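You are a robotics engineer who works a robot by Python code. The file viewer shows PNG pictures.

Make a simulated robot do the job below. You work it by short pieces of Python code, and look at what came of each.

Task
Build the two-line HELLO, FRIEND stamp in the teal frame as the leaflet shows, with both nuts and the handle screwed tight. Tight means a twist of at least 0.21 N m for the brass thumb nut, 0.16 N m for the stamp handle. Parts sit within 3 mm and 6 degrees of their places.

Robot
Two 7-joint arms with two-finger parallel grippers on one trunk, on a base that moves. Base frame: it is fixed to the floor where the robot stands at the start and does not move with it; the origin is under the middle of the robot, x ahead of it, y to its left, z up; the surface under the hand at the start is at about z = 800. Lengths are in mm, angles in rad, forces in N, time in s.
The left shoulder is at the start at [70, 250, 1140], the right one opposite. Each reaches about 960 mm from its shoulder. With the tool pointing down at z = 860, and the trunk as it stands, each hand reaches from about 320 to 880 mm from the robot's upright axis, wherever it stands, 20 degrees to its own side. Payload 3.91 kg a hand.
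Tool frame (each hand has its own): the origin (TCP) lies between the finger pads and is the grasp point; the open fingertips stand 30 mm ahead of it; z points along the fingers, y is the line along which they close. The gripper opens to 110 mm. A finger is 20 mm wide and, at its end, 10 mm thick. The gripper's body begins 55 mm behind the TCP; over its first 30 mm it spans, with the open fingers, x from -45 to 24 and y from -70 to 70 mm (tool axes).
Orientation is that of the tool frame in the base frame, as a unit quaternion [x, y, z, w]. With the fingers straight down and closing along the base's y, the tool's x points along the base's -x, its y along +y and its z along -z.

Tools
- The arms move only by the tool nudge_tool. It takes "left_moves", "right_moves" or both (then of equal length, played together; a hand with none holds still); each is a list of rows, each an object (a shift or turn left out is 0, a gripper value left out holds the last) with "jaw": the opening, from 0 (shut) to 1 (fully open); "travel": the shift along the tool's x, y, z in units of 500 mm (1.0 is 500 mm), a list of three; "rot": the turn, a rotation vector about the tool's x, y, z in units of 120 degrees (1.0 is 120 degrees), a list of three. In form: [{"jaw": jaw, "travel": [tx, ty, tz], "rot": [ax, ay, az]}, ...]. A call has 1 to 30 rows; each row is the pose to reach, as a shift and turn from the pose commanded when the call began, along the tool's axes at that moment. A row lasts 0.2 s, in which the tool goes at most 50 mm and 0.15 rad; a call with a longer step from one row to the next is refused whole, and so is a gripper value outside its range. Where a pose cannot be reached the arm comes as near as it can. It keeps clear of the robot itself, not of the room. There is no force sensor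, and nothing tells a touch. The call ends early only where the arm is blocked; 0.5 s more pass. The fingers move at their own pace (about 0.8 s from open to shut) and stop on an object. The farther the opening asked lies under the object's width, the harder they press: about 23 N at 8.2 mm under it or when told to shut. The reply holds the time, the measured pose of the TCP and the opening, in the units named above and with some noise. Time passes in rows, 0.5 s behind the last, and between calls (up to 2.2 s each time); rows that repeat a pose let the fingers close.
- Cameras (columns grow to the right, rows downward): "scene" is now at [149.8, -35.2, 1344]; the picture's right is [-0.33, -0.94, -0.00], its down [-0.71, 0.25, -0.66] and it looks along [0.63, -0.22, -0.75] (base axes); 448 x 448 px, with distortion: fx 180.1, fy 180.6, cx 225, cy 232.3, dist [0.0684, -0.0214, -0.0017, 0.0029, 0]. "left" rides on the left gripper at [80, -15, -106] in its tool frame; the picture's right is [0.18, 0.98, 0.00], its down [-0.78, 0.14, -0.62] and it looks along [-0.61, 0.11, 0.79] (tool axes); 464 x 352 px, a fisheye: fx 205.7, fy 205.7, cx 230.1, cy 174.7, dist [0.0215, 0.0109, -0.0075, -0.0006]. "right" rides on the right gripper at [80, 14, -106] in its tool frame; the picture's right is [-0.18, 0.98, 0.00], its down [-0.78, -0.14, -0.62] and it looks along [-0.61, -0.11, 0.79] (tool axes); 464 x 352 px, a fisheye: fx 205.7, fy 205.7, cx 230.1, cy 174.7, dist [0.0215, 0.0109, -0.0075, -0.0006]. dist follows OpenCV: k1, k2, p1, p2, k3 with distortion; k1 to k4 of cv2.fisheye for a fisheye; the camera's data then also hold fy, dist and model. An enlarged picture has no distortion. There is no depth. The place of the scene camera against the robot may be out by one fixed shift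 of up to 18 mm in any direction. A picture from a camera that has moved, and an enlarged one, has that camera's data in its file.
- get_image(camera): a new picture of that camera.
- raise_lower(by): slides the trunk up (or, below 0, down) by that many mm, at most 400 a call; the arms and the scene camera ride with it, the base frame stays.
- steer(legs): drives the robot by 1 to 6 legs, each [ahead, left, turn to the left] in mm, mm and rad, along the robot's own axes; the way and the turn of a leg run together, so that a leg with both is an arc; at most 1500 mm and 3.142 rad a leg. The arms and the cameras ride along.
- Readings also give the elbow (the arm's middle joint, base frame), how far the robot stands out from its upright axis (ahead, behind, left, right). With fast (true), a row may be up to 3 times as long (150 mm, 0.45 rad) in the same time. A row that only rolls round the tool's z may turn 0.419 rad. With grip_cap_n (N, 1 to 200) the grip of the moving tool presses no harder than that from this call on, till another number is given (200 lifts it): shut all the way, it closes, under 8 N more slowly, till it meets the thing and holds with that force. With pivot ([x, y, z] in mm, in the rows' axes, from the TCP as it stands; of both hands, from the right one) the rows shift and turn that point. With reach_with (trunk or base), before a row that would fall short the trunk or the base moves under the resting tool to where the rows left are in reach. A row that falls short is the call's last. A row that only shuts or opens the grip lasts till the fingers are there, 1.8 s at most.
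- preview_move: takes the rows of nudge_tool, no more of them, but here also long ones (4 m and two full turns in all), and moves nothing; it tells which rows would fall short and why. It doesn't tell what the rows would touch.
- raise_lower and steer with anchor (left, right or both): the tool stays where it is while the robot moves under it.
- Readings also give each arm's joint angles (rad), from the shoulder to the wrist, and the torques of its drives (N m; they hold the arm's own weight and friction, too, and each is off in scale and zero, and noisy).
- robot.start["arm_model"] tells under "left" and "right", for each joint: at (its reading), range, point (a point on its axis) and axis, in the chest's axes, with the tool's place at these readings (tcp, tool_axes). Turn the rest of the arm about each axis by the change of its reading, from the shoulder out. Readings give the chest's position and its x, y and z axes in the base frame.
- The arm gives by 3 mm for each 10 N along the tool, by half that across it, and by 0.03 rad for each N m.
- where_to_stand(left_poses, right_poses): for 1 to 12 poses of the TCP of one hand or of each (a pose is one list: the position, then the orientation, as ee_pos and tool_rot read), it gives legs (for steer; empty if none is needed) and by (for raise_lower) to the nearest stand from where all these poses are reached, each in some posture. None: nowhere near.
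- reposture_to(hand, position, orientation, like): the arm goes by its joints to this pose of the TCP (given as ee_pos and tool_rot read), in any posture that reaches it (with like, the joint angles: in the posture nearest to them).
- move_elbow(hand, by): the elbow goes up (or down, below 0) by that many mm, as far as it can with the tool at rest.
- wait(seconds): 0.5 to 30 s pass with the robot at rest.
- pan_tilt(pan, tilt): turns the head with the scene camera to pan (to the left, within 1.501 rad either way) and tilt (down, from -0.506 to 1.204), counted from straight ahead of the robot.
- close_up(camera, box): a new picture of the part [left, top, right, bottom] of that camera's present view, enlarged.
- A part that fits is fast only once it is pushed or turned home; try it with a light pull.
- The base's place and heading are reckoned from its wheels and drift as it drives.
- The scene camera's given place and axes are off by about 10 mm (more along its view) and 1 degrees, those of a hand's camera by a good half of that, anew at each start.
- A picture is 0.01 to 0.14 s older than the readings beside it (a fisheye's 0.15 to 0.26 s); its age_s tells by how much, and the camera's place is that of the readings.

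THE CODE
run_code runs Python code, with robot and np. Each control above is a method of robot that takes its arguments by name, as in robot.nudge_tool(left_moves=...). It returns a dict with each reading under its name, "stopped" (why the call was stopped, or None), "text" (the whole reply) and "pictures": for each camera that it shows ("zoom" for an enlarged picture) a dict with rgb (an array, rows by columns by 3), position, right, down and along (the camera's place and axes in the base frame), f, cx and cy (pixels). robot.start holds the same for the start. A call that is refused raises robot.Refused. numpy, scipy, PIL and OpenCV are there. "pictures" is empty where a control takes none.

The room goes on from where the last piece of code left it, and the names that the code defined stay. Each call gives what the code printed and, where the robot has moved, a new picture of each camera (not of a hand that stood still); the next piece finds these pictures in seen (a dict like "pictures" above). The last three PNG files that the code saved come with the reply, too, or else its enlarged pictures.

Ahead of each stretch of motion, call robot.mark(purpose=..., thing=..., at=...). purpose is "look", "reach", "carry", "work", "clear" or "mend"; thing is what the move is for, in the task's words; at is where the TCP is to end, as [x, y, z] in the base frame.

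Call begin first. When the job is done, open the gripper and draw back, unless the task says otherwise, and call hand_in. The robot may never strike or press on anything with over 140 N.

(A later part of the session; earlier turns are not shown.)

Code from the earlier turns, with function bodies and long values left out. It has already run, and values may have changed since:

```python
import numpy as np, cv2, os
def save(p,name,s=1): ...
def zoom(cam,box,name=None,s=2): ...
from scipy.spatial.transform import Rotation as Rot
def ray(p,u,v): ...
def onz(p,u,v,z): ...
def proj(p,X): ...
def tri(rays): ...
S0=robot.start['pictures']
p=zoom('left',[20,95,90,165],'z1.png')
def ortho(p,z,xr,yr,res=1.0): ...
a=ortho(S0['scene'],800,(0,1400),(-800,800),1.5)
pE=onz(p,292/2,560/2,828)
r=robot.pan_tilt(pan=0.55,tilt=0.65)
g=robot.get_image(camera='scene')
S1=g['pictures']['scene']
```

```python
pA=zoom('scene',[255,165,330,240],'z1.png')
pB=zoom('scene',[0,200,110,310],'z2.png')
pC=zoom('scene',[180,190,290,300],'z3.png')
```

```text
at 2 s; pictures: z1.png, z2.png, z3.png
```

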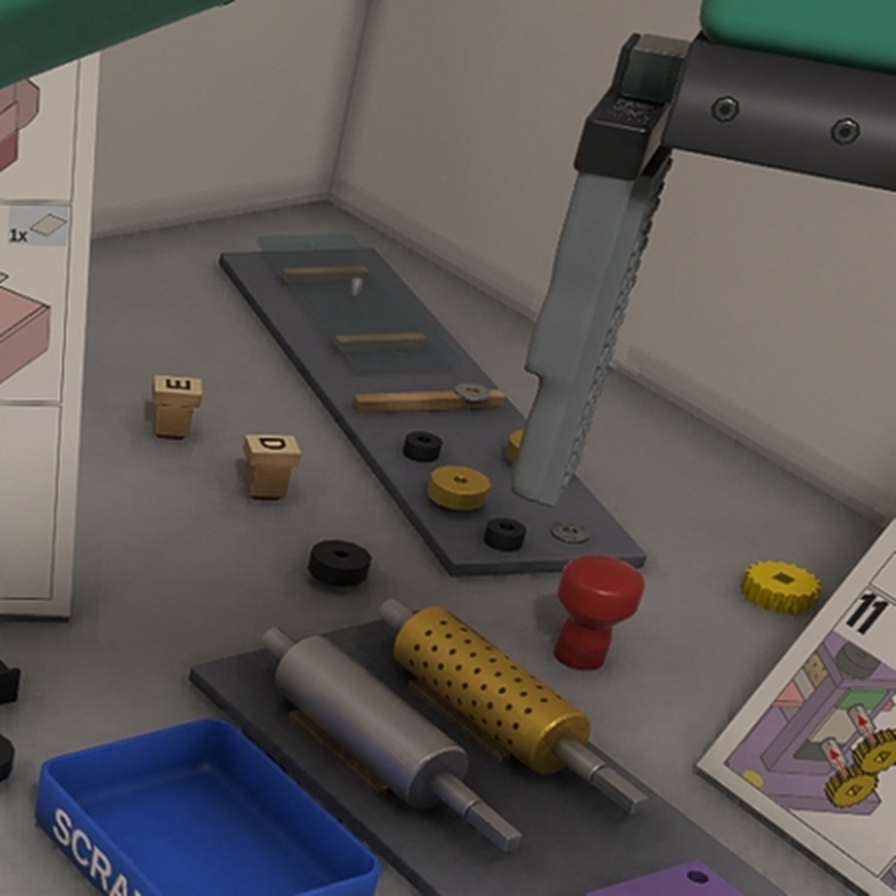

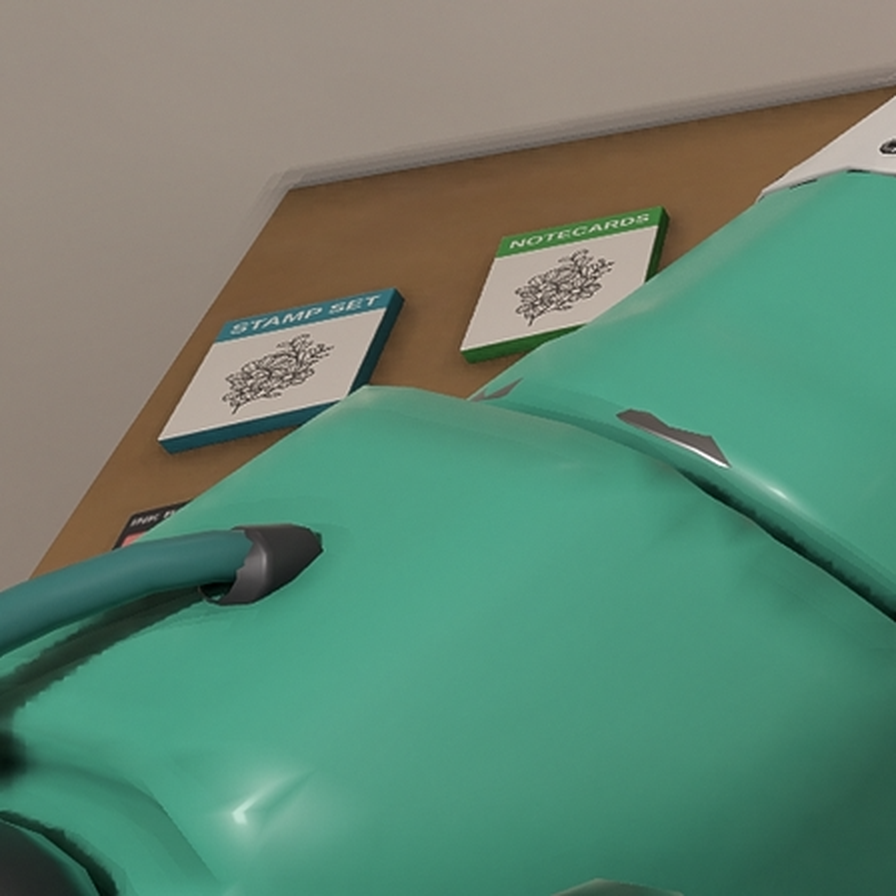

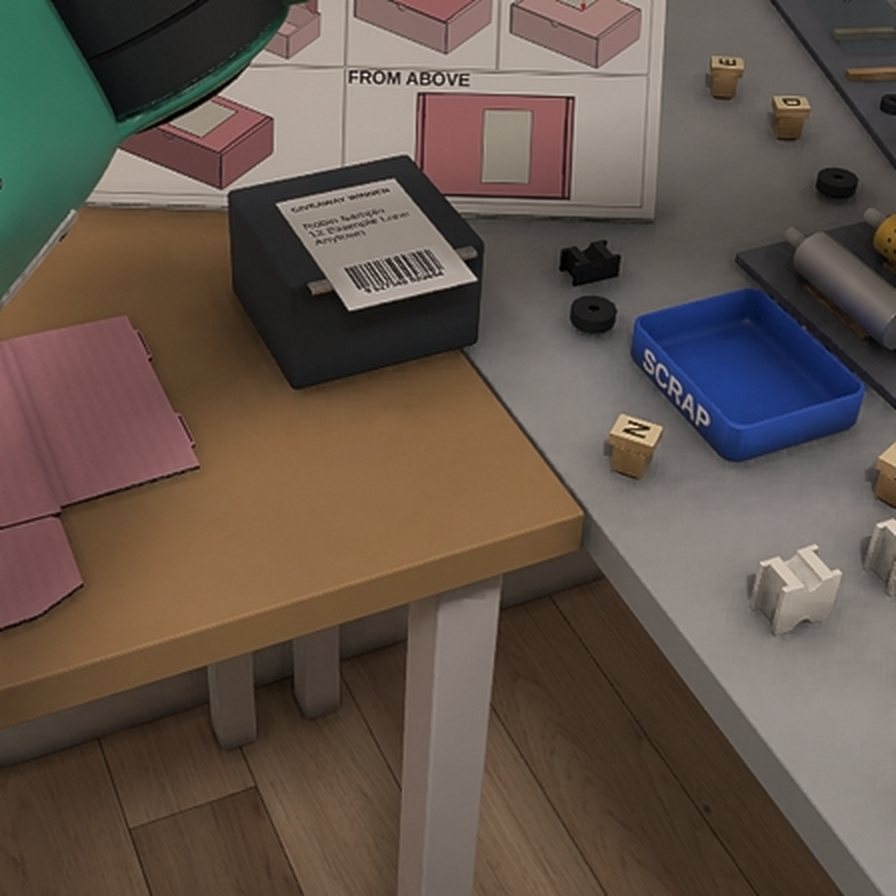

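```python
def Z(p,u,v,z): return onz(p,u/2,v/2,z)
pts={'E1':(pA,178,385,828),'D':(pA,271,444,828),'stud':(pA,356,292,815),'plateFL':(pA,258,238,815),'plateFR':(pA,355,235,815),'plateNR':(pA,465,365,815),'plateNL':(pA,362,372,815),
'w1':(pA,471,392,812),'sp1':(pA,422,440,812),'nut1':(pA,459,480,812),'sp2':(pA,505,527,812),'w2':(pA,570,532,805),'handle':(pA,582,655,800),
'corner':(pA,330,202,800),'wallR':(pA,880,512,800),'wallL':(pA,95,240,800),'pinkR':(pA,70,615,800),'millL':(pA,697,770,800),
'tcorner':(pC,583,512,800),'woodL':(pC,0,690,800),'greyE':(pC,896,865,800),'N':(pC,636,430,828)}
ang=np.radians(-37.2)
Uv=np.array([np.cos(ang),np.sin(ang),0]);Vv=np.array([-np.sin(ang),np.cos(ang),0])
def UV(X): X=np.array(X);return np.array([X@Uv,X@Vv,X[2]])
def XY(u,v,z): return u*Uv+v*Vv+np.array([0,0,z])
W={}
for k,(p_,u,v,z) in pts.items():
    W[k]=Z(p_,u,v,z);print(k,W[k],UV(W[k]))
print('E2',UV(pE))
print(UV(onz(S1,463/2,670/2,0)))
```

```text
E1 [1217.42  375.48  828.  ] [ 742.69 1035.13  828.  ]
D [1178.34  310.58  828.  ] [750.81 959.81 828.  ]
stud [1414.63  335.98  815.  ] [ 923.66 1122.9   815.  ]
plateFL [1462.39  412.77  815.  ] [ 915.28 1212.94  815.  ]
plateFR [1498.31  362.22  815.  ] [ 974.45 1194.4   815.  ]
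plateNR [1349.98  254.23  815.  ] [ 921.59 1018.7   815.  ]
plateNL [1311.51  301.03  815.  ] [ 862.66 1032.72  815.  ]
w1 [1324.62  243.53  812.  ] [907.87 994.84 812.  ]
sp1 [1254.79  250.92  812.  ] [847.78 958.51 812.  ]
nut1 [1221.15  222.34  812.  ] [838.26 915.4  812.  ]
sp2 [1184.74  189.79  812.  ] [828.94 867.46 812.  ]
w2 [1209.67  162.26  805.  ] [865.44 860.61 805.  ]
handle [1105.92  131.79  800.  ] [801.22 773.61 800.  ]
corner [1580.67  401.36  800.  ] [1016.39 1275.37  800.  ]
wallR [1322.34   31.75  800.  ] [1034.09  824.78  800.  ]
wallL [1441.1   511.02  800.  ] [ 838.91 1278.33  800.  ]
pinkR [1014.63  349.6   800.  ] [596.81 891.92 800.  ]
millL [1038.78   68.27  800.  ] [786.14 682.42 800.  ]
tcorner [714.67 265.81 800.  ] [408.55 643.82 800.  ]
woodL [455.68 454.07 800.  ] [ 88.43 637.19 800.  ]
greyE [585.2   58.13 800.  ] [430.99 400.11 800.  ]
N [761.93 258.04 828.  ] [450.89 666.2  828.  ]
E2 [978.    65.83 828.  ]
[339.5  674.09   0.  ]
at 2 s; pictures: none, as the robot has not moved
```

```python
pR=zoom('right',[130,0,270,100],'z1.png')
pR2=zoom('right',[270,55,345,130],'z2.png')
pL=zoom('left',[170,45,250,125],'z3.png')
print(pR['f'],pR2['f'],pL['f'])
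```

```text
482.1 908.3 933.0
at 2 s; pictures: z1.png, z2.png, z3.png
```

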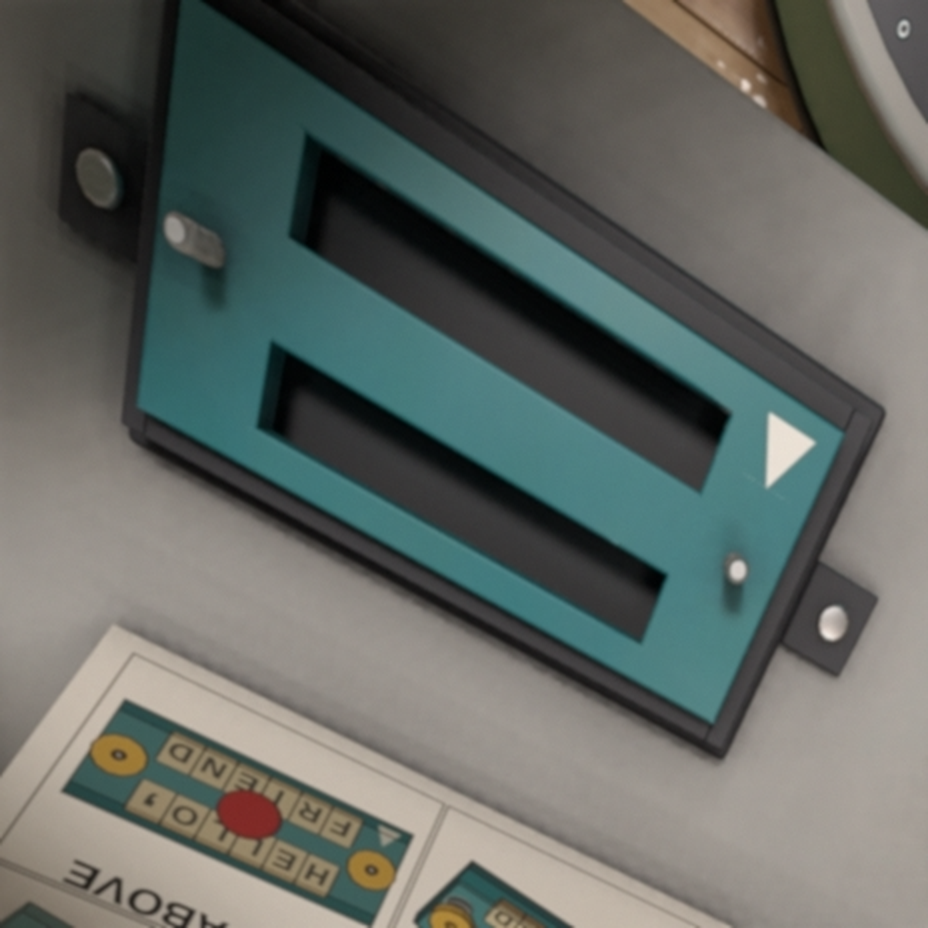

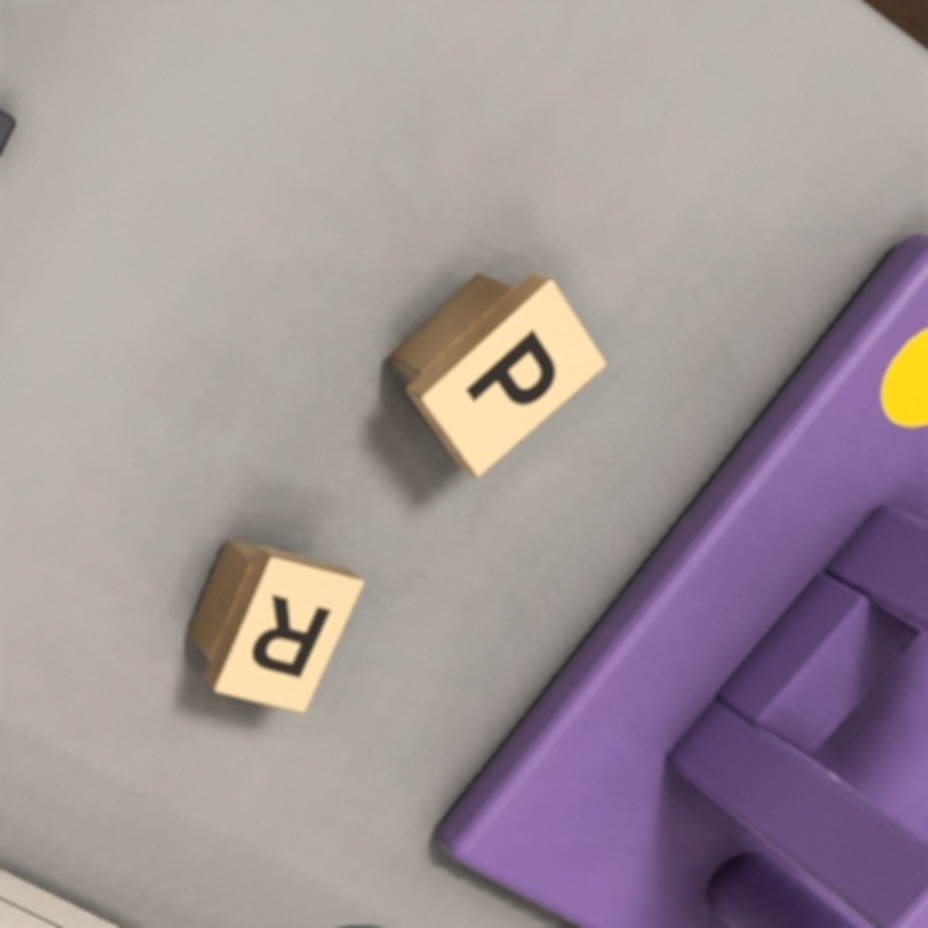

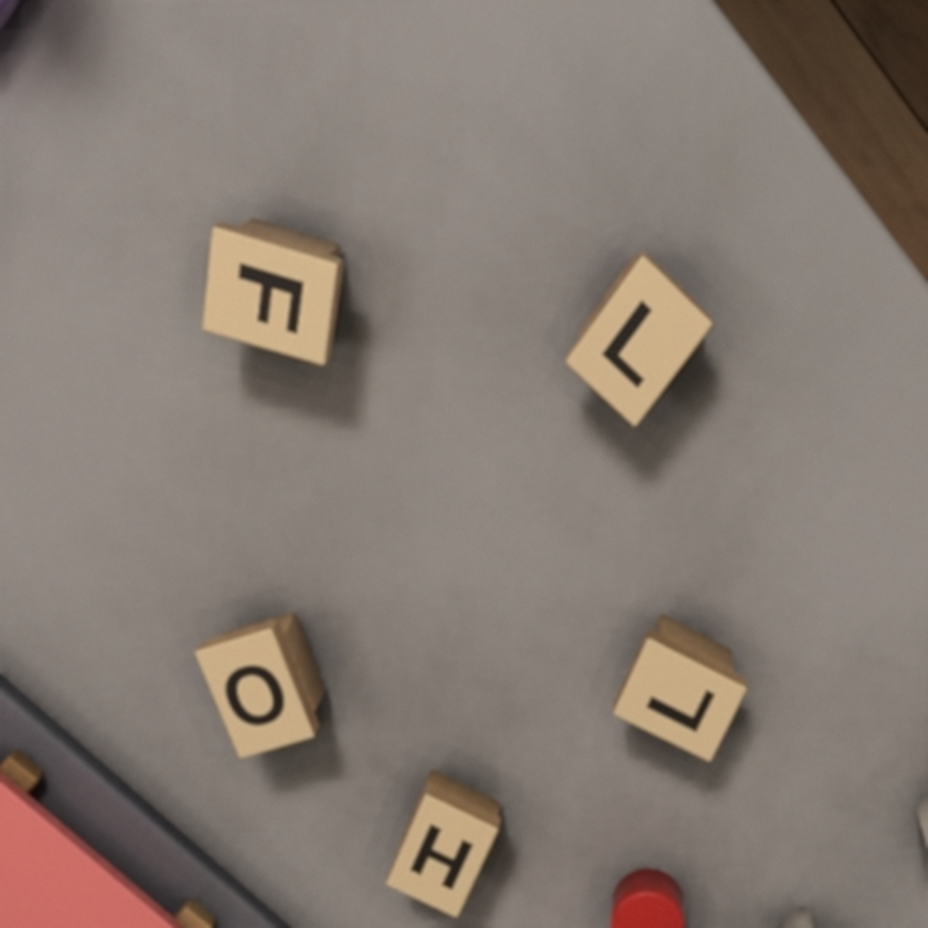

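```python
np.set_printoptions(precision=1,suppress=True,linewidth=160)
save(S0['scene'],'z1.png',3); save(S0['left'],'z2.png',3); save(S0['right'],'z3.png',3)
for z in (815,820,825):
    c=[UV(Z(pR,u,v,z)) for u,v in [(731,413),(701,494),(288,237),(305,130),(667,575),(642,643),(257,428),(272,340),(844,432),(713,722),(137,408)]]
    print(z);print(np.array(c)[:,:2].T)
for z in (820,830):
    c=np.array([UV(Z(pL,u,v,z)) for u,v in [(213,226),(342,261),(325,366),(203,329)]]);print(np.linalg.norm(c-np.roll(c,1,0),axis=1))
    c=np.array([UV(Z(pR2,u,v,z)) for u,v in [(271,557),(364,581),(303,712),(214,691)]]);print(np.linalg.norm(c-np.roll(c,1,0),axis=1),c.mean(0))
```

```text
815
[[ 479.8  498.8  500.7  481.   520.   538.7  541.1  521.5  469.3  547.8  551.6]
 [-114.4 -113.5 -228.9 -229.4 -113.7 -112.9 -228.  -228.2  -85.   -83.5 -257.7]]
820
[[ 480.1  498.8  500.7  481.3  519.7  538.1  540.5  521.2  469.7  547.1  550.9]
 [-114.4 -113.6 -227.3 -227.8 -113.8 -113.  -226.4 -226.7  -85.5  -84.  -255.7]]
825
[[ 480.4  498.9  500.7  481.5  519.4  537.6  539.9  520.9  470.2  546.4  550.1]
 [-114.5 -113.7 -225.7 -226.2 -113.8 -113.  -224.8 -225.1  -86.   -84.5 -253.7]]
[18.  24.7 18.8 24.2]
[24.2 17.9 24.1 17.8] [539.5  32.1 820. ]
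[17.5 24.2 18.4 23.6]
[23.5 17.4 23.4 17.2] [538.3  27.6 830. ]
at 2 s; pictures: z1.png, z2.png, z3.png
```

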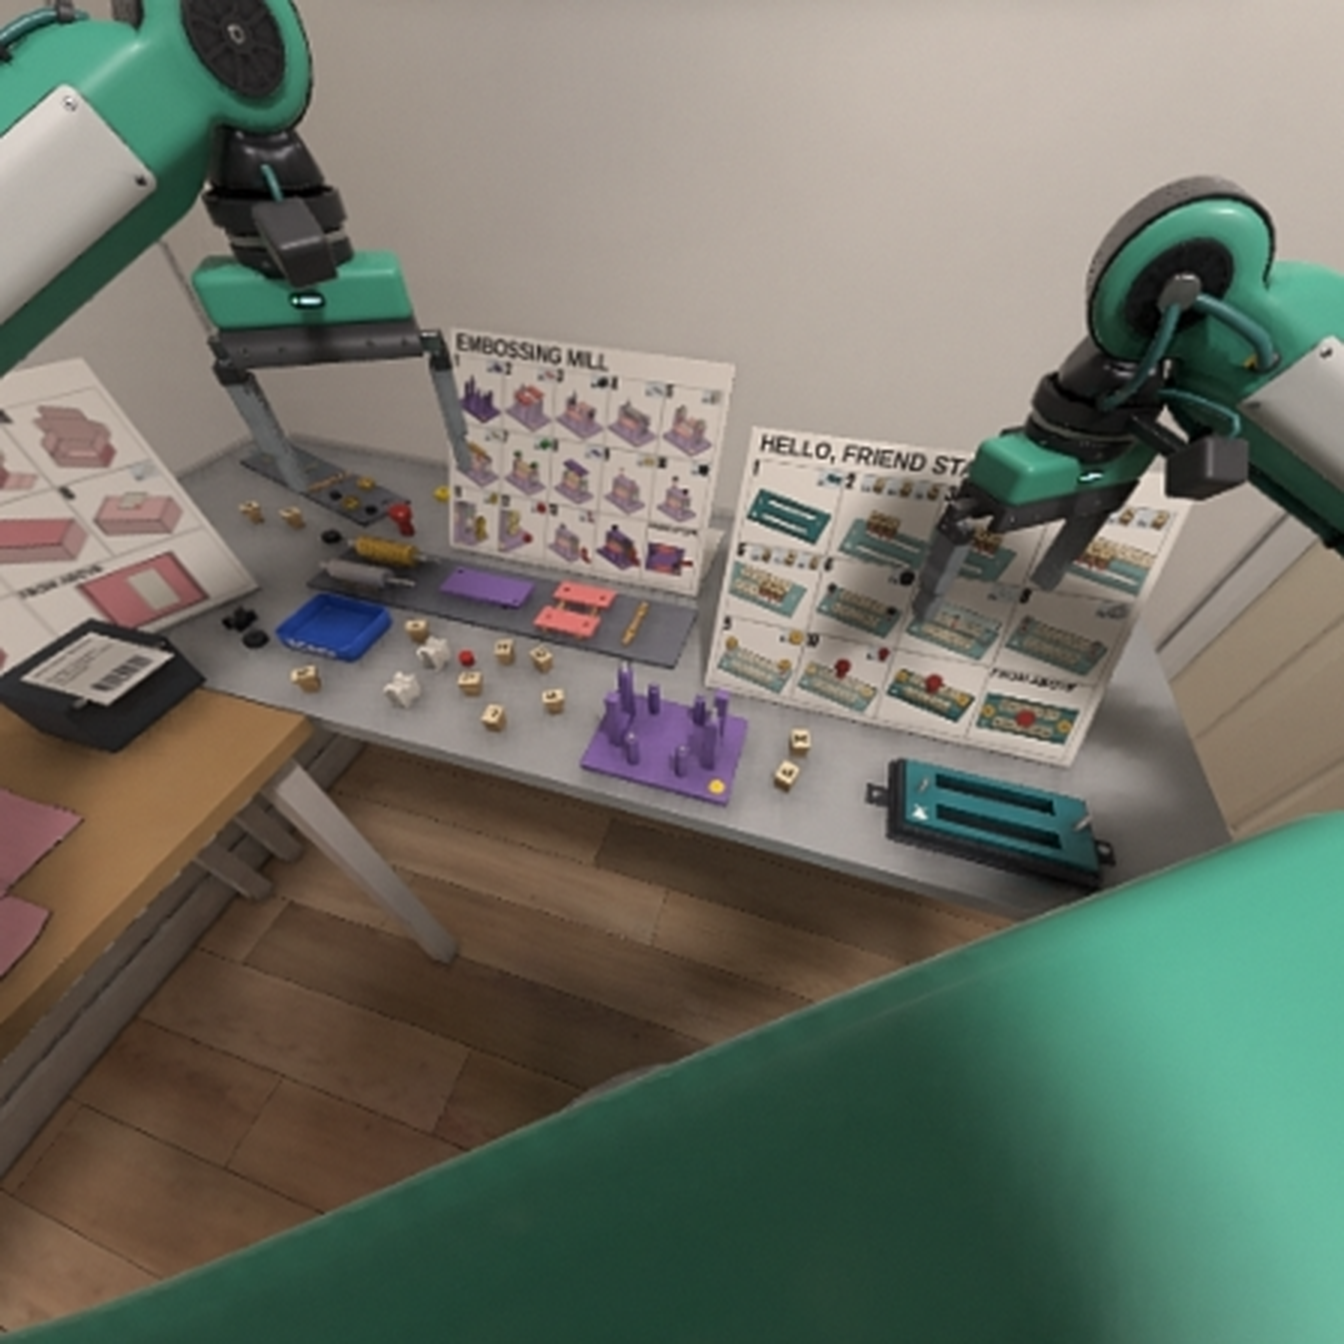

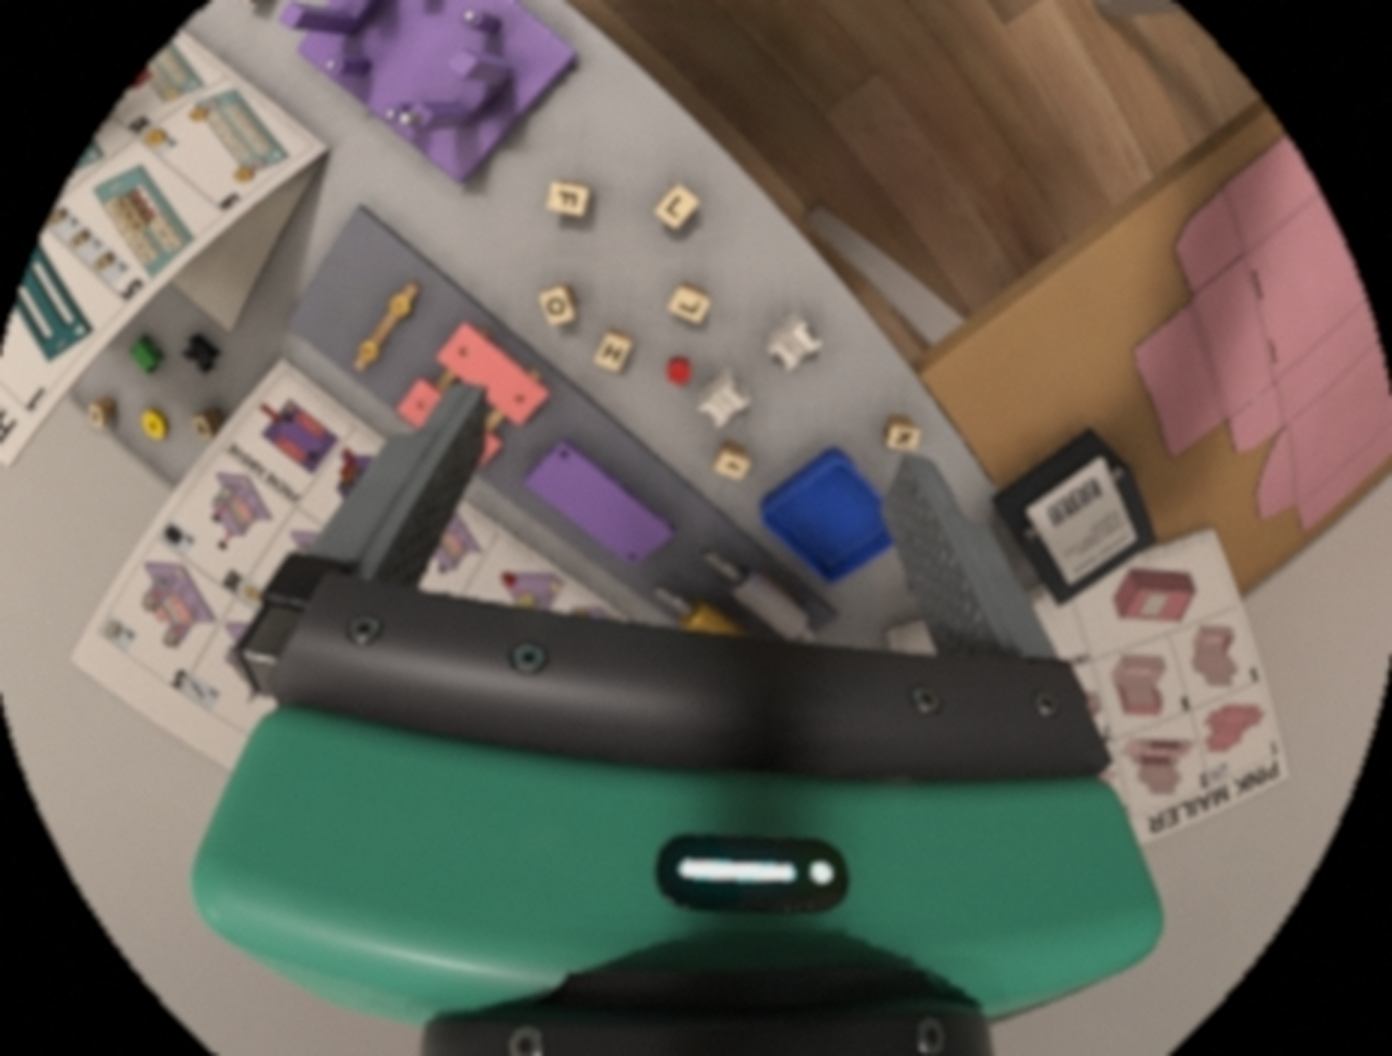

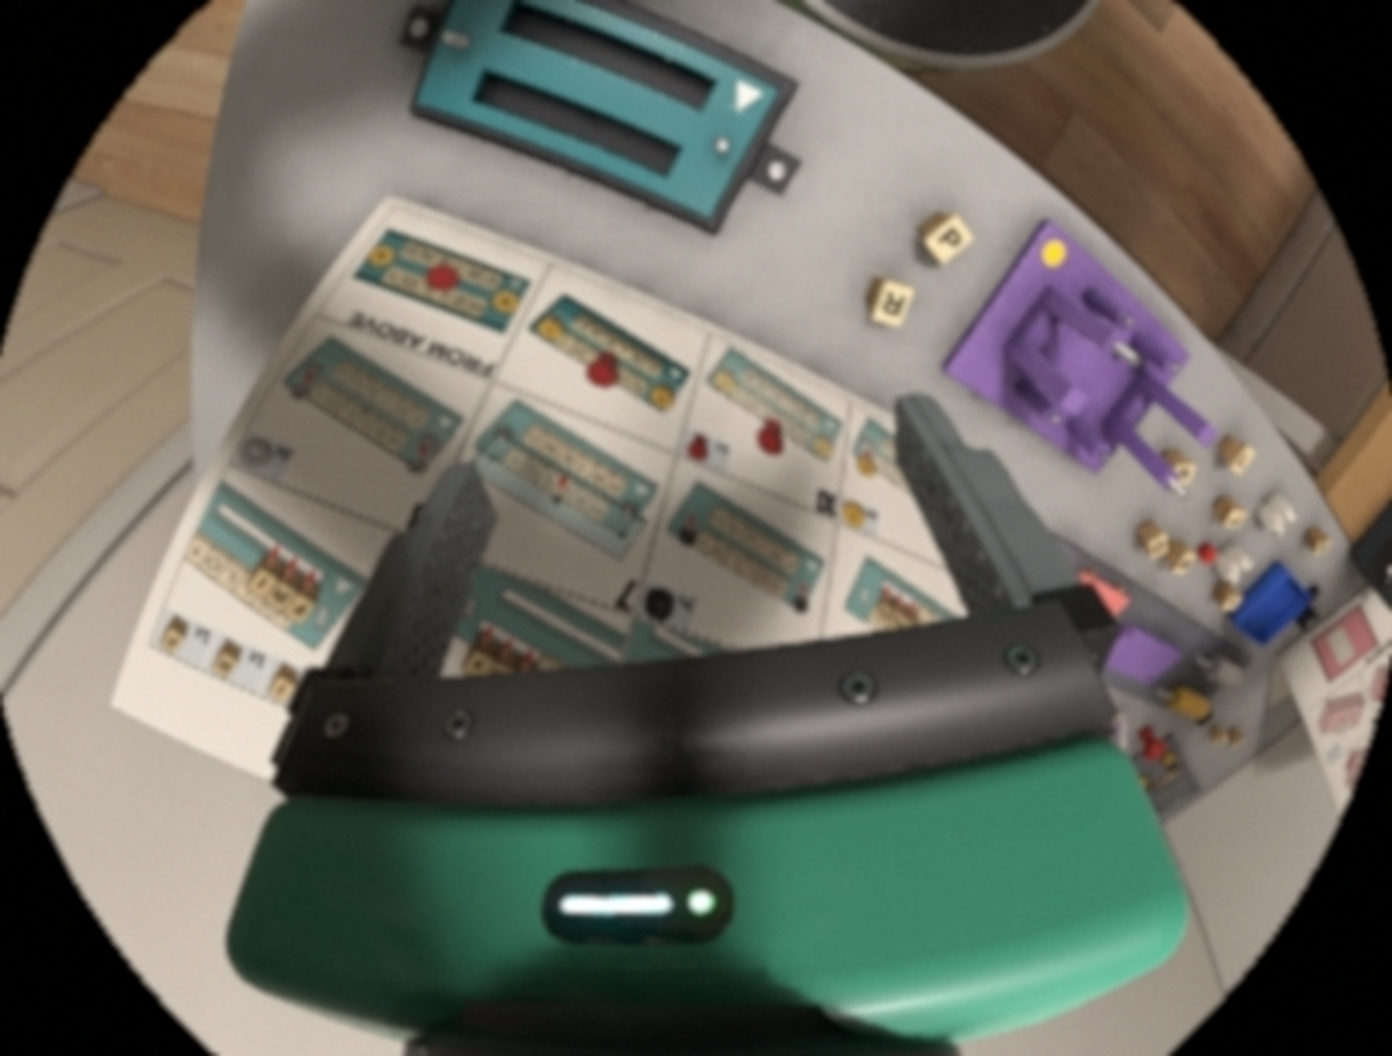

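```python
def T3(**kw):
    rs=[]
    for k,(u,v) in kw.items():
        if k=='s': rs.append(ray(S0['scene'],(u+.5)/3-.5,(v+.5)/3-.5))
        if k=='l': rs.append(ray(S0['left'],(u+.5)/3-.5,(v+.5)/3-.5))
        if k=='r': rs.append(ray(S0['right'],(u+.5)/3-.5,(v+.5)/3-.5))
        if k=='t': rs.append(ray(S1,(u+.5)/2-.5,(v+.5)/2-.5))
    X,e=tri(rs);return UV(X),np.array(e)
print('hello TL',T3(s=(754,427),l=(8,465)))
print('hello BL',T3(s=(705,685),l=(326,149)))
print('hello BR',T3(s=(1072,764),r=(388,197)))
print('mill TR',T3(s=(735,365),l=(72,660)))
print('mill BR',T3(s=(698,598),l=(284,362)))
print('mill TL',T3(s=(452,328),t=(742,352)))
print('pink TL/BL',UV(onz(S0['left'],1213/3,530/3,800)))
print('post',T3(s=(625,663),l=(408,118),r=(1178,487)))
print('R',T3(s=(800,738),r=(891,303)))
print('N',T3(s=(305,673),l=(903,436),r=(1320,540)))
print('L1',T3(s=(493,713),l=(677,206),r=(1240,456)))
print('H',T3(s=(505,647),l=(612,353)))
print('tri',T3(s=(921,813),r=(746,97)))
print('purple corner',T3(s=(582,764),l=(576,57),r=(1189,355)))
print('tcorner',T3(s=(312,720),l=(920,372)))
for n,(u,v) in dict(F=(568,199),L1=(677,206),O=(556,305),L2=(688,303),H=(612,353),comma=(731,463),N=(903,436),red=(679,371),w1=(793,345),w2=(723,402)).items():
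    print(n,UV(onz(S0['left'],(u+.5)/3-.5,(v+.5)/3-.5,825)))
print('base', [UV(onz(S0['right'],u/3,v/3,z)) for u,v in [(970,66)] for z in (200,300,400)])
```

```text
hello TL (array([ 735.7,  171.7, 1083.3]), array([13.8, 13.8]))
hello BL (array([589.9, 174.7, 839.5]), array([7.3, 7.3]))
hello BR (array([ 598.4, -239.6,  848.2]), array([4.1, 4.1]))
mill TR (array([ 905.9,  233.5, 1083.5]), array([13.4, 13.4]))
mill BR (array([757.3, 233.1, 835.3]), array([8.6, 8.6]))
mill TL (array([ 727.7,  509.5, 1150.6]), array([6.6, 6.6]))
pink TL/BL [ 188.1 1022.6  800. ]
post (array([517.6, 238.3, 909.8]), array([18.4,  8.3, 13.4]))
R (array([544.5,  34.2, 835.1]), array([12.3, 12.3]))
N (array([446.4, 636.2, 829.4]), array([25.6,  9.3, 17.9]))
L1 (array([462.9, 387.4, 831. ]), array([20.5,  8.3, 15.5]))
H (array([541.7, 415.9, 883.8]), array([2., 2.]))
tri (array([485.4, -93.9, 845.4]), array([6.8, 6.8]))
purple corner (array([440.3, 267.8, 814.8]), array([15.2,  6.3, 12.2]))
tcorner (array([397.3, 581.8, 849.4]), array([5.3, 5.3]))
F [503.5 331.1 825. ]
L1 [456.2 384.1 825. ]
O [563.9 376.2 825. ]
L2 [496.8 438.8 825. ]
H [561.9 429.3 825. ]
comma [560.2 558.1 825. ]
N [440.5 630.5 825. ]
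red [536.6 472.5 825. ]
w1 [462.  511.7 825. ]
w2 [529.6 513.1 825. ]
base [array([217.4, 197.9, 200. ]), array([247. , 164.9, 300. ]), array([276.6, 131.8, 400. ])]
at 2 s; pictures: none, as the robot has not moved
```

```python
np.set_printoptions(precision=4,suppress=True,linewidth=160)
for i in range(3):
    g=robot.get_image(camera='left'); p=g['pictures']['left']
    print([k for k in g.keys()] if i==0 else '')
    print(p['position'],p['right'],p['down'],p['along'], g.get('left_ee_pos'),g.get('left_tool_rot'))
g=robot.get_image(camera='right'); p=g['pictures']['right']
print(p['position'],p['right'],p['down'],p['along'])
print(g['text'])
r=robot.preview_move(left_moves=[{'travel':[0,0,0.4]}]);print(r)
import subprocess
print(subprocess.run('nproc; fc-list | head -20; pip list 2>/dev/null | head -60',shell=True,capture_output=True,text=True).stdout)
```

```text
['stopped', 'text', 'taken', 'pictures']
[ 533.6   26.9 1239.4] [-0.1798  0.9837  0.0034] [0.7768 0.14   0.6139] [ 0.6035  0.1129 -0.7894] None None

[ 533.6   26.9 1239.4] [-0.1798  0.9837  0.0034] [0.7768 0.14   0.6139] [ 0.6035  0.1129 -0.7894] None None

[ 533.6   26.9 1239.4] [-0.1798  0.9837  0.0034] [0.7768 0.14   0.6139] [ 0.6035  0.1129 -0.7894] None None
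[ 327.3 -397.5 1158.4] [ 0.1775  0.9842 -0.0004] [ 0.7772 -0.1399  0.6135] [ 0.6037 -0.1093 -0.7897]
taken
{'stopped': None, 'text': 'every row is in reach', 'every row is in reach': '', 'pictures': {}}
1
at 2 s; pictures: scene
```

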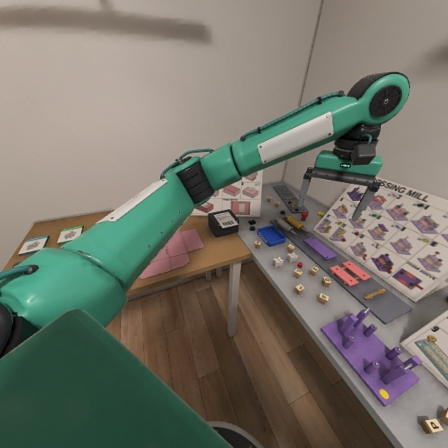

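```python
np.set_printoptions(precision=1,suppress=True,linewidth=160)
def r3(c,u,v): return ray(S0[c],(u+.5)/3-.5,(v+.5)/3-.5)
def hit(rr,P0,n):
    o,d=rr; return o+d*((P0-o)@n)/(d@n)
zup=np.array([0,0,1.])
hBL=hit(r3('left',326,149),np.array([0,0,803.]),zup); hBR=hit(r3('right',388,197),np.array([0,0,803.]),zup)
print(UV(hBL),UV(hBR)); n=(hBL-hBR)/np.linalg.norm(hBL-hBR)
print('TL',UV(hit(r3('left',8,465),hBL,n)),'TR',UV(hit(r3('right',112,705),hBR,n)))
mBR=hit(r3('left',284,362),np.array([0,0,803.]),zup);print('mill BR',UV(mBR),'TR',UV(hit(r3('left',72,660),mBR,Vv)))
print('strut',UV(hit(r3('left',232,333),np.array([0,0,800.]),zup)))
sBL=hit(r3('scene',449,548),np.array([0,0,803.]),zup);sBR=hit(r3('scene',698,598),np.array([0,0,803.]),zup)
n=(sBL-sBR)/np.linalg.norm(sBL-sBR)
print('scene mill',UV(sBL),UV(sBR),UV(hit(r3('scene',735,365),sBR,n)))
kBR=hit(r3('scene',257,588),np.array([0,0,803.]),zup);kBL=hit(r3('left',1213,530),np.array([0,0,803.]),zup)
n=(kBL-kBR)/np.linalg.norm(kBL-kBR)
print('pink',UV(kBL),UV(kBR),UV(hit(r3('scene',83,359),kBR,n)),UV(hit(r3('left',1291,778),kBL,n)))
for nm,c,u,v,z in [('purple','left',576,57,810),('purple','left',462,181,810),('purple','right',1046,219,810),('purple','right',946,369,810),('wood','left',920,372,800),('edge','left',600,0,800),('edge','right',900,60,800),('wall','left',75,400,800),('wall','left',165,482,800),('printer','left',996,495,830),('printer','left',1090,430,830)]:
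    print(nm,UV(hit(r3(c,u,v),np.array([0,0,z*1.]),zup)))
AM=robot.start['arm_model']
def expw(a,t):
    K=np.array([[0,-a[2],a[1]],[a[2],0,-a[0]],[-a[1],a[0],0]]);return np.eye(3)+np.sin(t)*K+(1-np.cos(t))*K@K
for h in AM:
    m=AM[h];m['A']=np.array(m['axis']);m['A']/=np.linalg.norm(m['A'],axis=1)[:,None];m['P']=np.array(m['point']);m['q0']=np.array(m['at']);m['lim']=np.array(m['range'])
    m['R0']=Rot.from_matrix(np.array(m['tool_axes']).T).as_matrix();m['t0']=np.array(m['tcp'])
def fk(h,q):
    m=AM[h];R=np.eye(3);t=np.zeros(3);ps=[];ax=[]
    for i in range(7):
        ps.append(R@m['P'][i]+t);ax.append(R@m['A'][i])
        E=expw(m['A'][i],q[i]-m['q0'][i]);t=R@(m['P'][i]-E@m['P'][i])+t;R=R@E
    return R@m['t0']+t,R@m['R0'],np.array(ps),np.array(ax)
for h in AM:
    t,R,ps,ax=fk(h,np.zeros(7));print(h,t,'\n',ps,'\n',ax,'\n',R)
```

```text
[599.2 165.  803. ] [ 611.6 -262.   803. ]
TL [ 738.7  169.1 1066.3] TR [ 759.7 -257.7 1065.6]
mill BR [774.3 229.7 803. ] TR [ 921.   229.7 1064.2]
strut [789.9 171.  800. ]
scene mill [805.7 693.2 803. ] [809.5 242.  803. ] [ 956.7  243.2 1081.2]
pink [ 190.7 1014.9  803. ] [612.1 909.  803. ] [ 620.   940.3 1111.6] [ 237.5 1201.  1060. ]
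purple [434.3 266.2 810. ]
purple [547.9 266.6 810. ]
purple [441.7  87.2 810. ]
purple [557.1  91.3 810. ]
wood [399.5 606.4 800. ]
edge [396.8 247.2 800. ]
edge [416.6 -36.2 800. ]
wall [1019.4   11.7  800. ]
wall [1023.3  163.   800. ]
printer [403.6 735.8 830. ]
printer [300.9 735.  830. ]
left [  69.5  250.  -959.8] 
 [[  65.9  176.1    0.3]
 [  65.9  251.7    0.2]
 [  66.4  251.5 -119.8]
 [  87.4  250.9 -399.8]
 [  67.8  250.7 -518.2]
 [  68.8  250.3 -769.8]
 [  68.9  250.2 -824.8]] 
 [[ 0. -1.  0.]
 [ 1.  0.  0.]
 [-0.  0.  1.]
 [-0. -1.  0.]
 [-0.  0.  1.]
 [ 0. -1.  0.]
 [-0.  0.  1.]] 
 [[-1.  0.  0.]
 [ 0.  1. -0.]
 [-0. -0. -1.]]
right [  69.3 -249.8 -959.1] 
 [[  65.9 -172.7    0.8]
 [  65.9 -248.3    0.9]
 [  66.4 -248.5 -119.1]
 [  87.4 -249.  -399.1]
 [  67.9 -249.1 -517.5]
 [  68.8 -249.5 -769.1]
 [  68.9 -249.6 -824.1]] 
 [[ 0. -1.  0.]
 [-1. -0. -0.]
 [ 0. -0. -1.]
 [-0. -1.  0.]
 [ 0. -0. -1.]
 [-0. -1.  0.]
 [ 0. -0. -1.]] 
 [[-1.  0.  0.]
 [ 0.  1. -0.]
 [-0. -0. -1.]]
at 2 s; pictures: none, as the robot has not moved
```

```python
def quad(pp,cs,z=825,name=''):
    # cs: corners in order TL,TR,BR,BL of the letter, 2x pixel coords
    c=np.array([UV(Z(pp,u-.5,v-.5,z)) for u,v in cs]);up=(c[0]+c[1]-c[2]-c[3])/2;rt=(c[1]+c[2]-c[0]-c[3])/2
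    print(name,c.mean(0),'len up %.1f rt %.1f'%(np.linalg.norm(up),np.linalg.norm(rt)),'up angle %.1f / %.1f'%(np.degrees(np.arctan2(up[1],up[0])),np.degrees(np.arctan2(rt[1],rt[0]))+90))
quad(p,[(258,528),(315,548),(335,592),(278,572)],name='E2')
quad(pL,[(342,261),(325,366),(203,329),(213,226)],name='F')
quad(pL,[(643,253),(713,323),(635,427),(566,360)],name='L1')
quad(pL,[(614,713),(649,637),(747,686),(711,762)],name='L2')
quad(pL,[(195,652),(273,627),(316,735),(241,759)],name='O')
quad(pL,[(424,793),(499,826),(458,917),(387,885)],name='H')
quad(pR2,[(303,712),(214,691),(271,557),(364,581)],name='R')
pN=zoom('left',[235,110,315,190],'z1.png')
pE2=zoom('left',[22,125,46,149],'z2.png')
pE1=zoom('scene',[260,188,290,218],'z3.png')
```

```text
E2 [1429.9  -51.5  825. ] len up 260.9 rt 138.7 up angle -161.2 / 170.7
F [503.4 331.6 825. ] len up 24.2 rt 18.2 up angle 123.0 / 121.7
L1 [456.2 385.3 825. ] len up 23.9 rt 17.9 up angle -172.7 / 186.2
L2 [496.9 441.7 825. ] len up 23.8 rt 18.1 up angle -68.8 / -67.9
O [564.2 378.3 825. ] len up 23.9 rt 18.2 up angle -116.7 / 244.3
H [561.2 430.6 825. ] len up 24.3 rt 17.9 up angle -158.6 / 201.9
R [538.9  29.7 825. ] len up 23.8 rt 17.6 up angle 13.5 / 14.1
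at 2 s; pictures: z1.png, z2.png, z3.png
```

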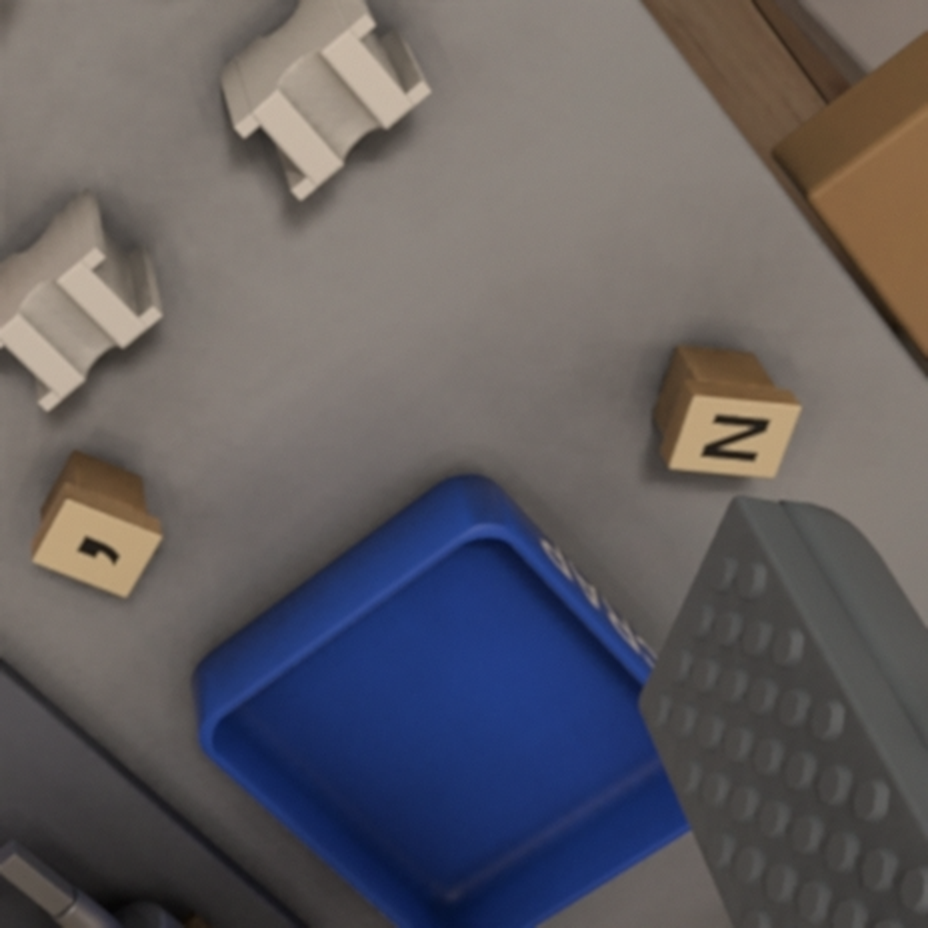

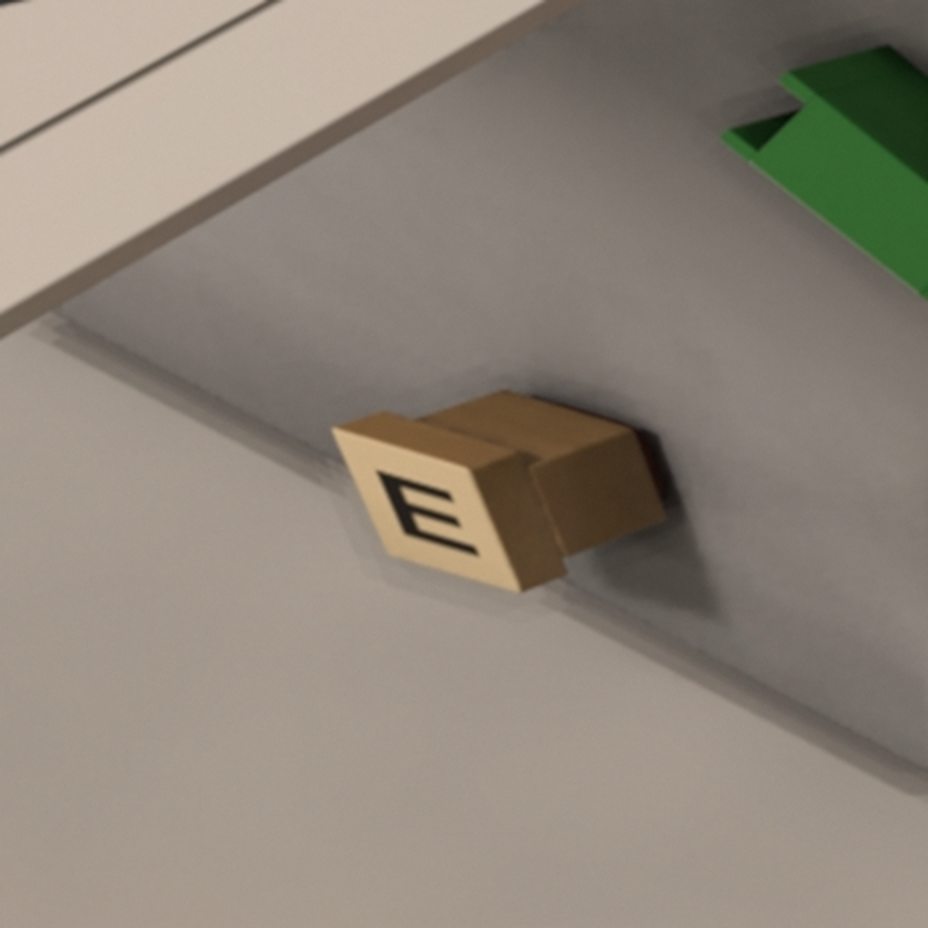

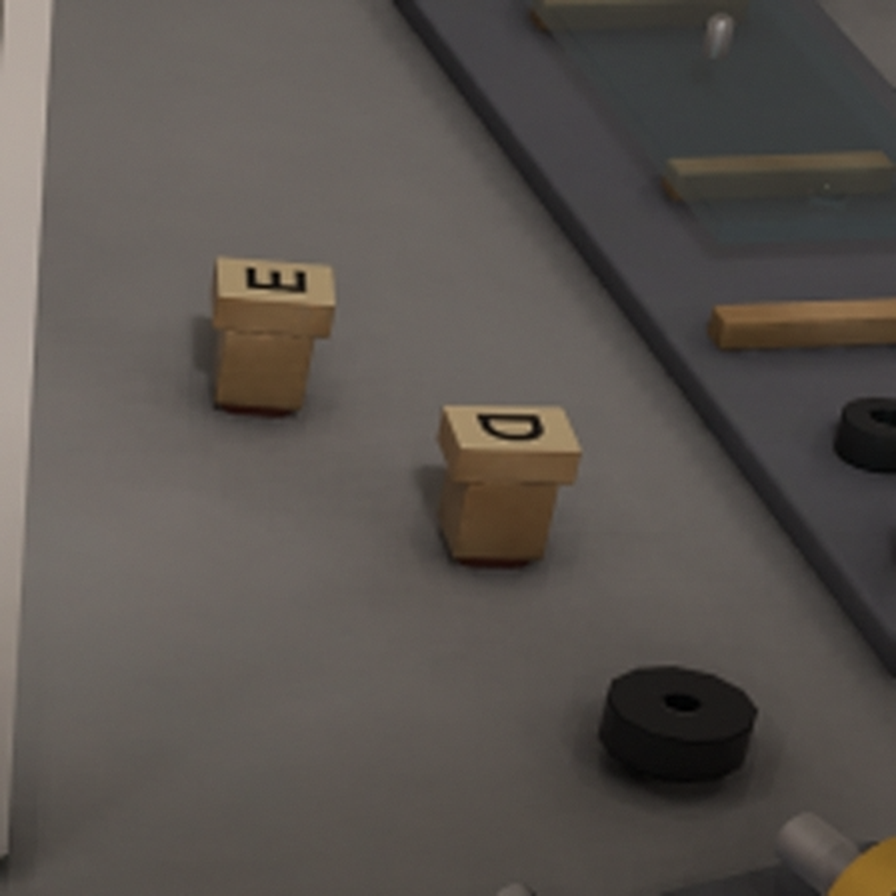

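```python
quad(pE2,[(332,429),(472,470),(521,592),(387,551)],z=828,name='E2')
quad(pN,[(669,469),(694,396),(801,405),(776,477)],name='N')
quad(pN,[(32,562),(68,498),(162,536),(127,598)],name='comma')
quad(pE1,[(216,257),(216,300),(336,306),(332,266)][::-1][2:]+[(216,257),(216,300),(336,306),(332,266)][::-1][:2],z=828,name='E1')
quad(pE1,[(565,406),(581,451),(454,451),(443,406)],z=828,name='D')
def toolR(yaw,tiltU=0,tiltV=0):
    # yaw: direction of tool x in table frame (deg, 0=+U, 90=+V); fingers down. returns matrix in table frame
    a=np.radians(yaw);x=np.array([np.cos(a),np.sin(a),0]);z=np.array([0,0,-1.]);y=np.cross(z,x)
    return np.stack([x,y,z],1)
def Rz(a): return expw(zup,a)
def ik(h,t,R,q,it=100,qpref=None):
    m=AM[h];q=np.array(q,float)
    for k in range(it):
        tt,RR,ps,ax=fk(h,q)
        e=np.r_[(t-tt)/300,Rot.from_matrix(R@RR.T).as_rotvec()]
        J=np.vstack([np.cross(ax,tt-ps).T/300,ax.T])
        if np.linalg.norm(e)<2e-4 and (qpref is None or k>15):break
        free=np.ones(7,bool)
        for _ in range(3):
            Jf=J*free;Ji=Jf.T@np.linalg.inv(Jf@Jf.T+1e-3*np.eye(6))
            dq=Ji@e
            if qpref is not None and k<it-20: dq+=(np.diag(free*1.)-Ji@Jf)@((qpref-q)*0.1)
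            bad=((q+dq<m['lim'][:,0])&(q<=m['lim'][:,0]+1e-6))|((q+dq>m['lim'][:,1])&(q>=m['lim'][:,1]-1e-6))
            if not (bad&free).any():break
            free&=~bad
        s=np.abs(dq).max()
        if s>0.3:dq*=0.3/s
        q=np.clip(q+dq,m['lim'][:,0],m['lim'][:,1])
    tt,RR,ps,ax=fk(h,q)
    return q,np.linalg.norm(t-tt),np.linalg.norm(Rot.from_matrix(R@RR.T).as_rotvec())
# analytic swivel family
def swivel_sols(h,t,R,phis=np.radians(np.arange(-180,180,10))):
    sg=1 if h=='left' else -1
    S=np.array([66.,250*sg,0]);Wr=t-190*R[:,2];d=np.linalg.norm(Wr-S)
    L1=np.hypot(400,21);L2=np.hypot(370,19)
    if d>768 or d<250: return []
    a=(L1**2-L2**2+d*d)/(2*d);rr=np.sqrt(max(L1**2-a*a,0));n=(Wr-S)/d
    e1=zup-n*(n@zup);e1/=np.linalg.norm(e1);e2=np.cross(e1,n)*sg
    out=[]
    for ph in phis:
        E=S+a*n+rr*(np.cos(ph)*e1+np.sin(ph)*e2)
        k=np.cross(Wr-E,E-S);k/=np.linalg.norm(k);k=-k # elbow axis
        u=(E-S)/L1;u=expw(k,-np.arctan2(21,400))@u
        f=(Wr-E)/L2;f=expw(k,np.arctan2(19,370))@f
        q1=np.arctan2(u[0],-u[2]);q2=np.arcsin(np.clip(u[1]*sg,-1,1))
        R12=expw(np.array([0,-1.,0]),q1)@expw(np.array([sg*1.,0,0]),q2)
        kl=R12.T@k;q3=np.arctan2(kl[0],-kl[1])*sg
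        q4=np.arctan2(np.cross(u,f)@k,u@f)
        R4=R12@expw(zup*sg,q3)@expw(np.array([0,-1.,0]),q4)
        M=R4.T@R@np.diag([-1,1,-1.])
        e=Rot.from_matrix(M).as_euler('ZYZ')
        for (a5,b6,c7) in [(e[0],e[1],e[2]),(e[0]+np.pi,-e[1],e[2]+np.pi)]:
            w=lambda x:(x+np.pi)%(2*np.pi)-np.pi
            q=np.array([q1,q2,q3,q4,w(a5)*sg,-b6,w(c7)*sg])
            if q[0]<-1.2:q[0]+=2*np.pi
            mg=np.minimum(q-AM[h]['lim'][:,0],AM[h]['lim'][:,1]-q).min()
            out.append((np.degrees(ph),q,mg,E))
    return out
np.set_printoptions(precision=2,suppress=True,linewidth=160)
for h in AM:
    t,R,_,_=fk(h,AM[h]['q0'])
    s=swivel_sols(h,t,R,np.radians(np.arange(-180,180,2)));b=min(s,key=lambda x:np.abs(x[1]-AM[h]['q0']).max());print(b,AM[h]['q0'])
```

```text
E2 [977.1  67.1 828. ] len up 23.3 rt 17.8 up angle -157.0 / 203.8
N [440.8 634.6 825. ] len up 23.9 rt 18.0 up angle -47.6 / -47.1
comma [561.4 562.8 825. ] len up 23.9 rt 18.3 up angle -66.9 / -66.0
E1 [ 742.3 1035.1  828. ] len up 25.2 rt 20.1 up angle 150.1 / 149.0
D [751.4 959.7 828. ] len up 25.7 rt 19.7 up angle -21.7 / -26.2
(np.float64(108.0), array([ 1.62,  0.29, -1.15,  1.45,  1.56, -2.01,  1.17]), np.float64(0.00042381672201319276), array([454.02, 345.19,  28.59])) [ 1.61  0.28 -1.14  1.44  1.56 -2.01  1.17]
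(np.float64(112.0), array([ 0.81,  1.32, -0.39,  2.21, -1.45,  2.02, -2.33]), np.float64(-0.016085156233827114), array([ 156.12, -635.9 ,  -58.32])) [ 0.82  1.34 -0.41  2.21 -1.44  2.01 -2.34]
at 2 s; pictures: none, as the robot has not moved
```

```python
robot.mark(purpose='look',thing='free floor beside the teal frame',at=[611.9,41.0,1130.3])
last=robot.pan_tilt(pan=-1.35,tilt=0.6)
S2=robot.get_image(camera='scene')['pictures']['scene']
save(S2,'z1.png',2)
```

```text
at 4 s; pictures: scene, z1.png
```

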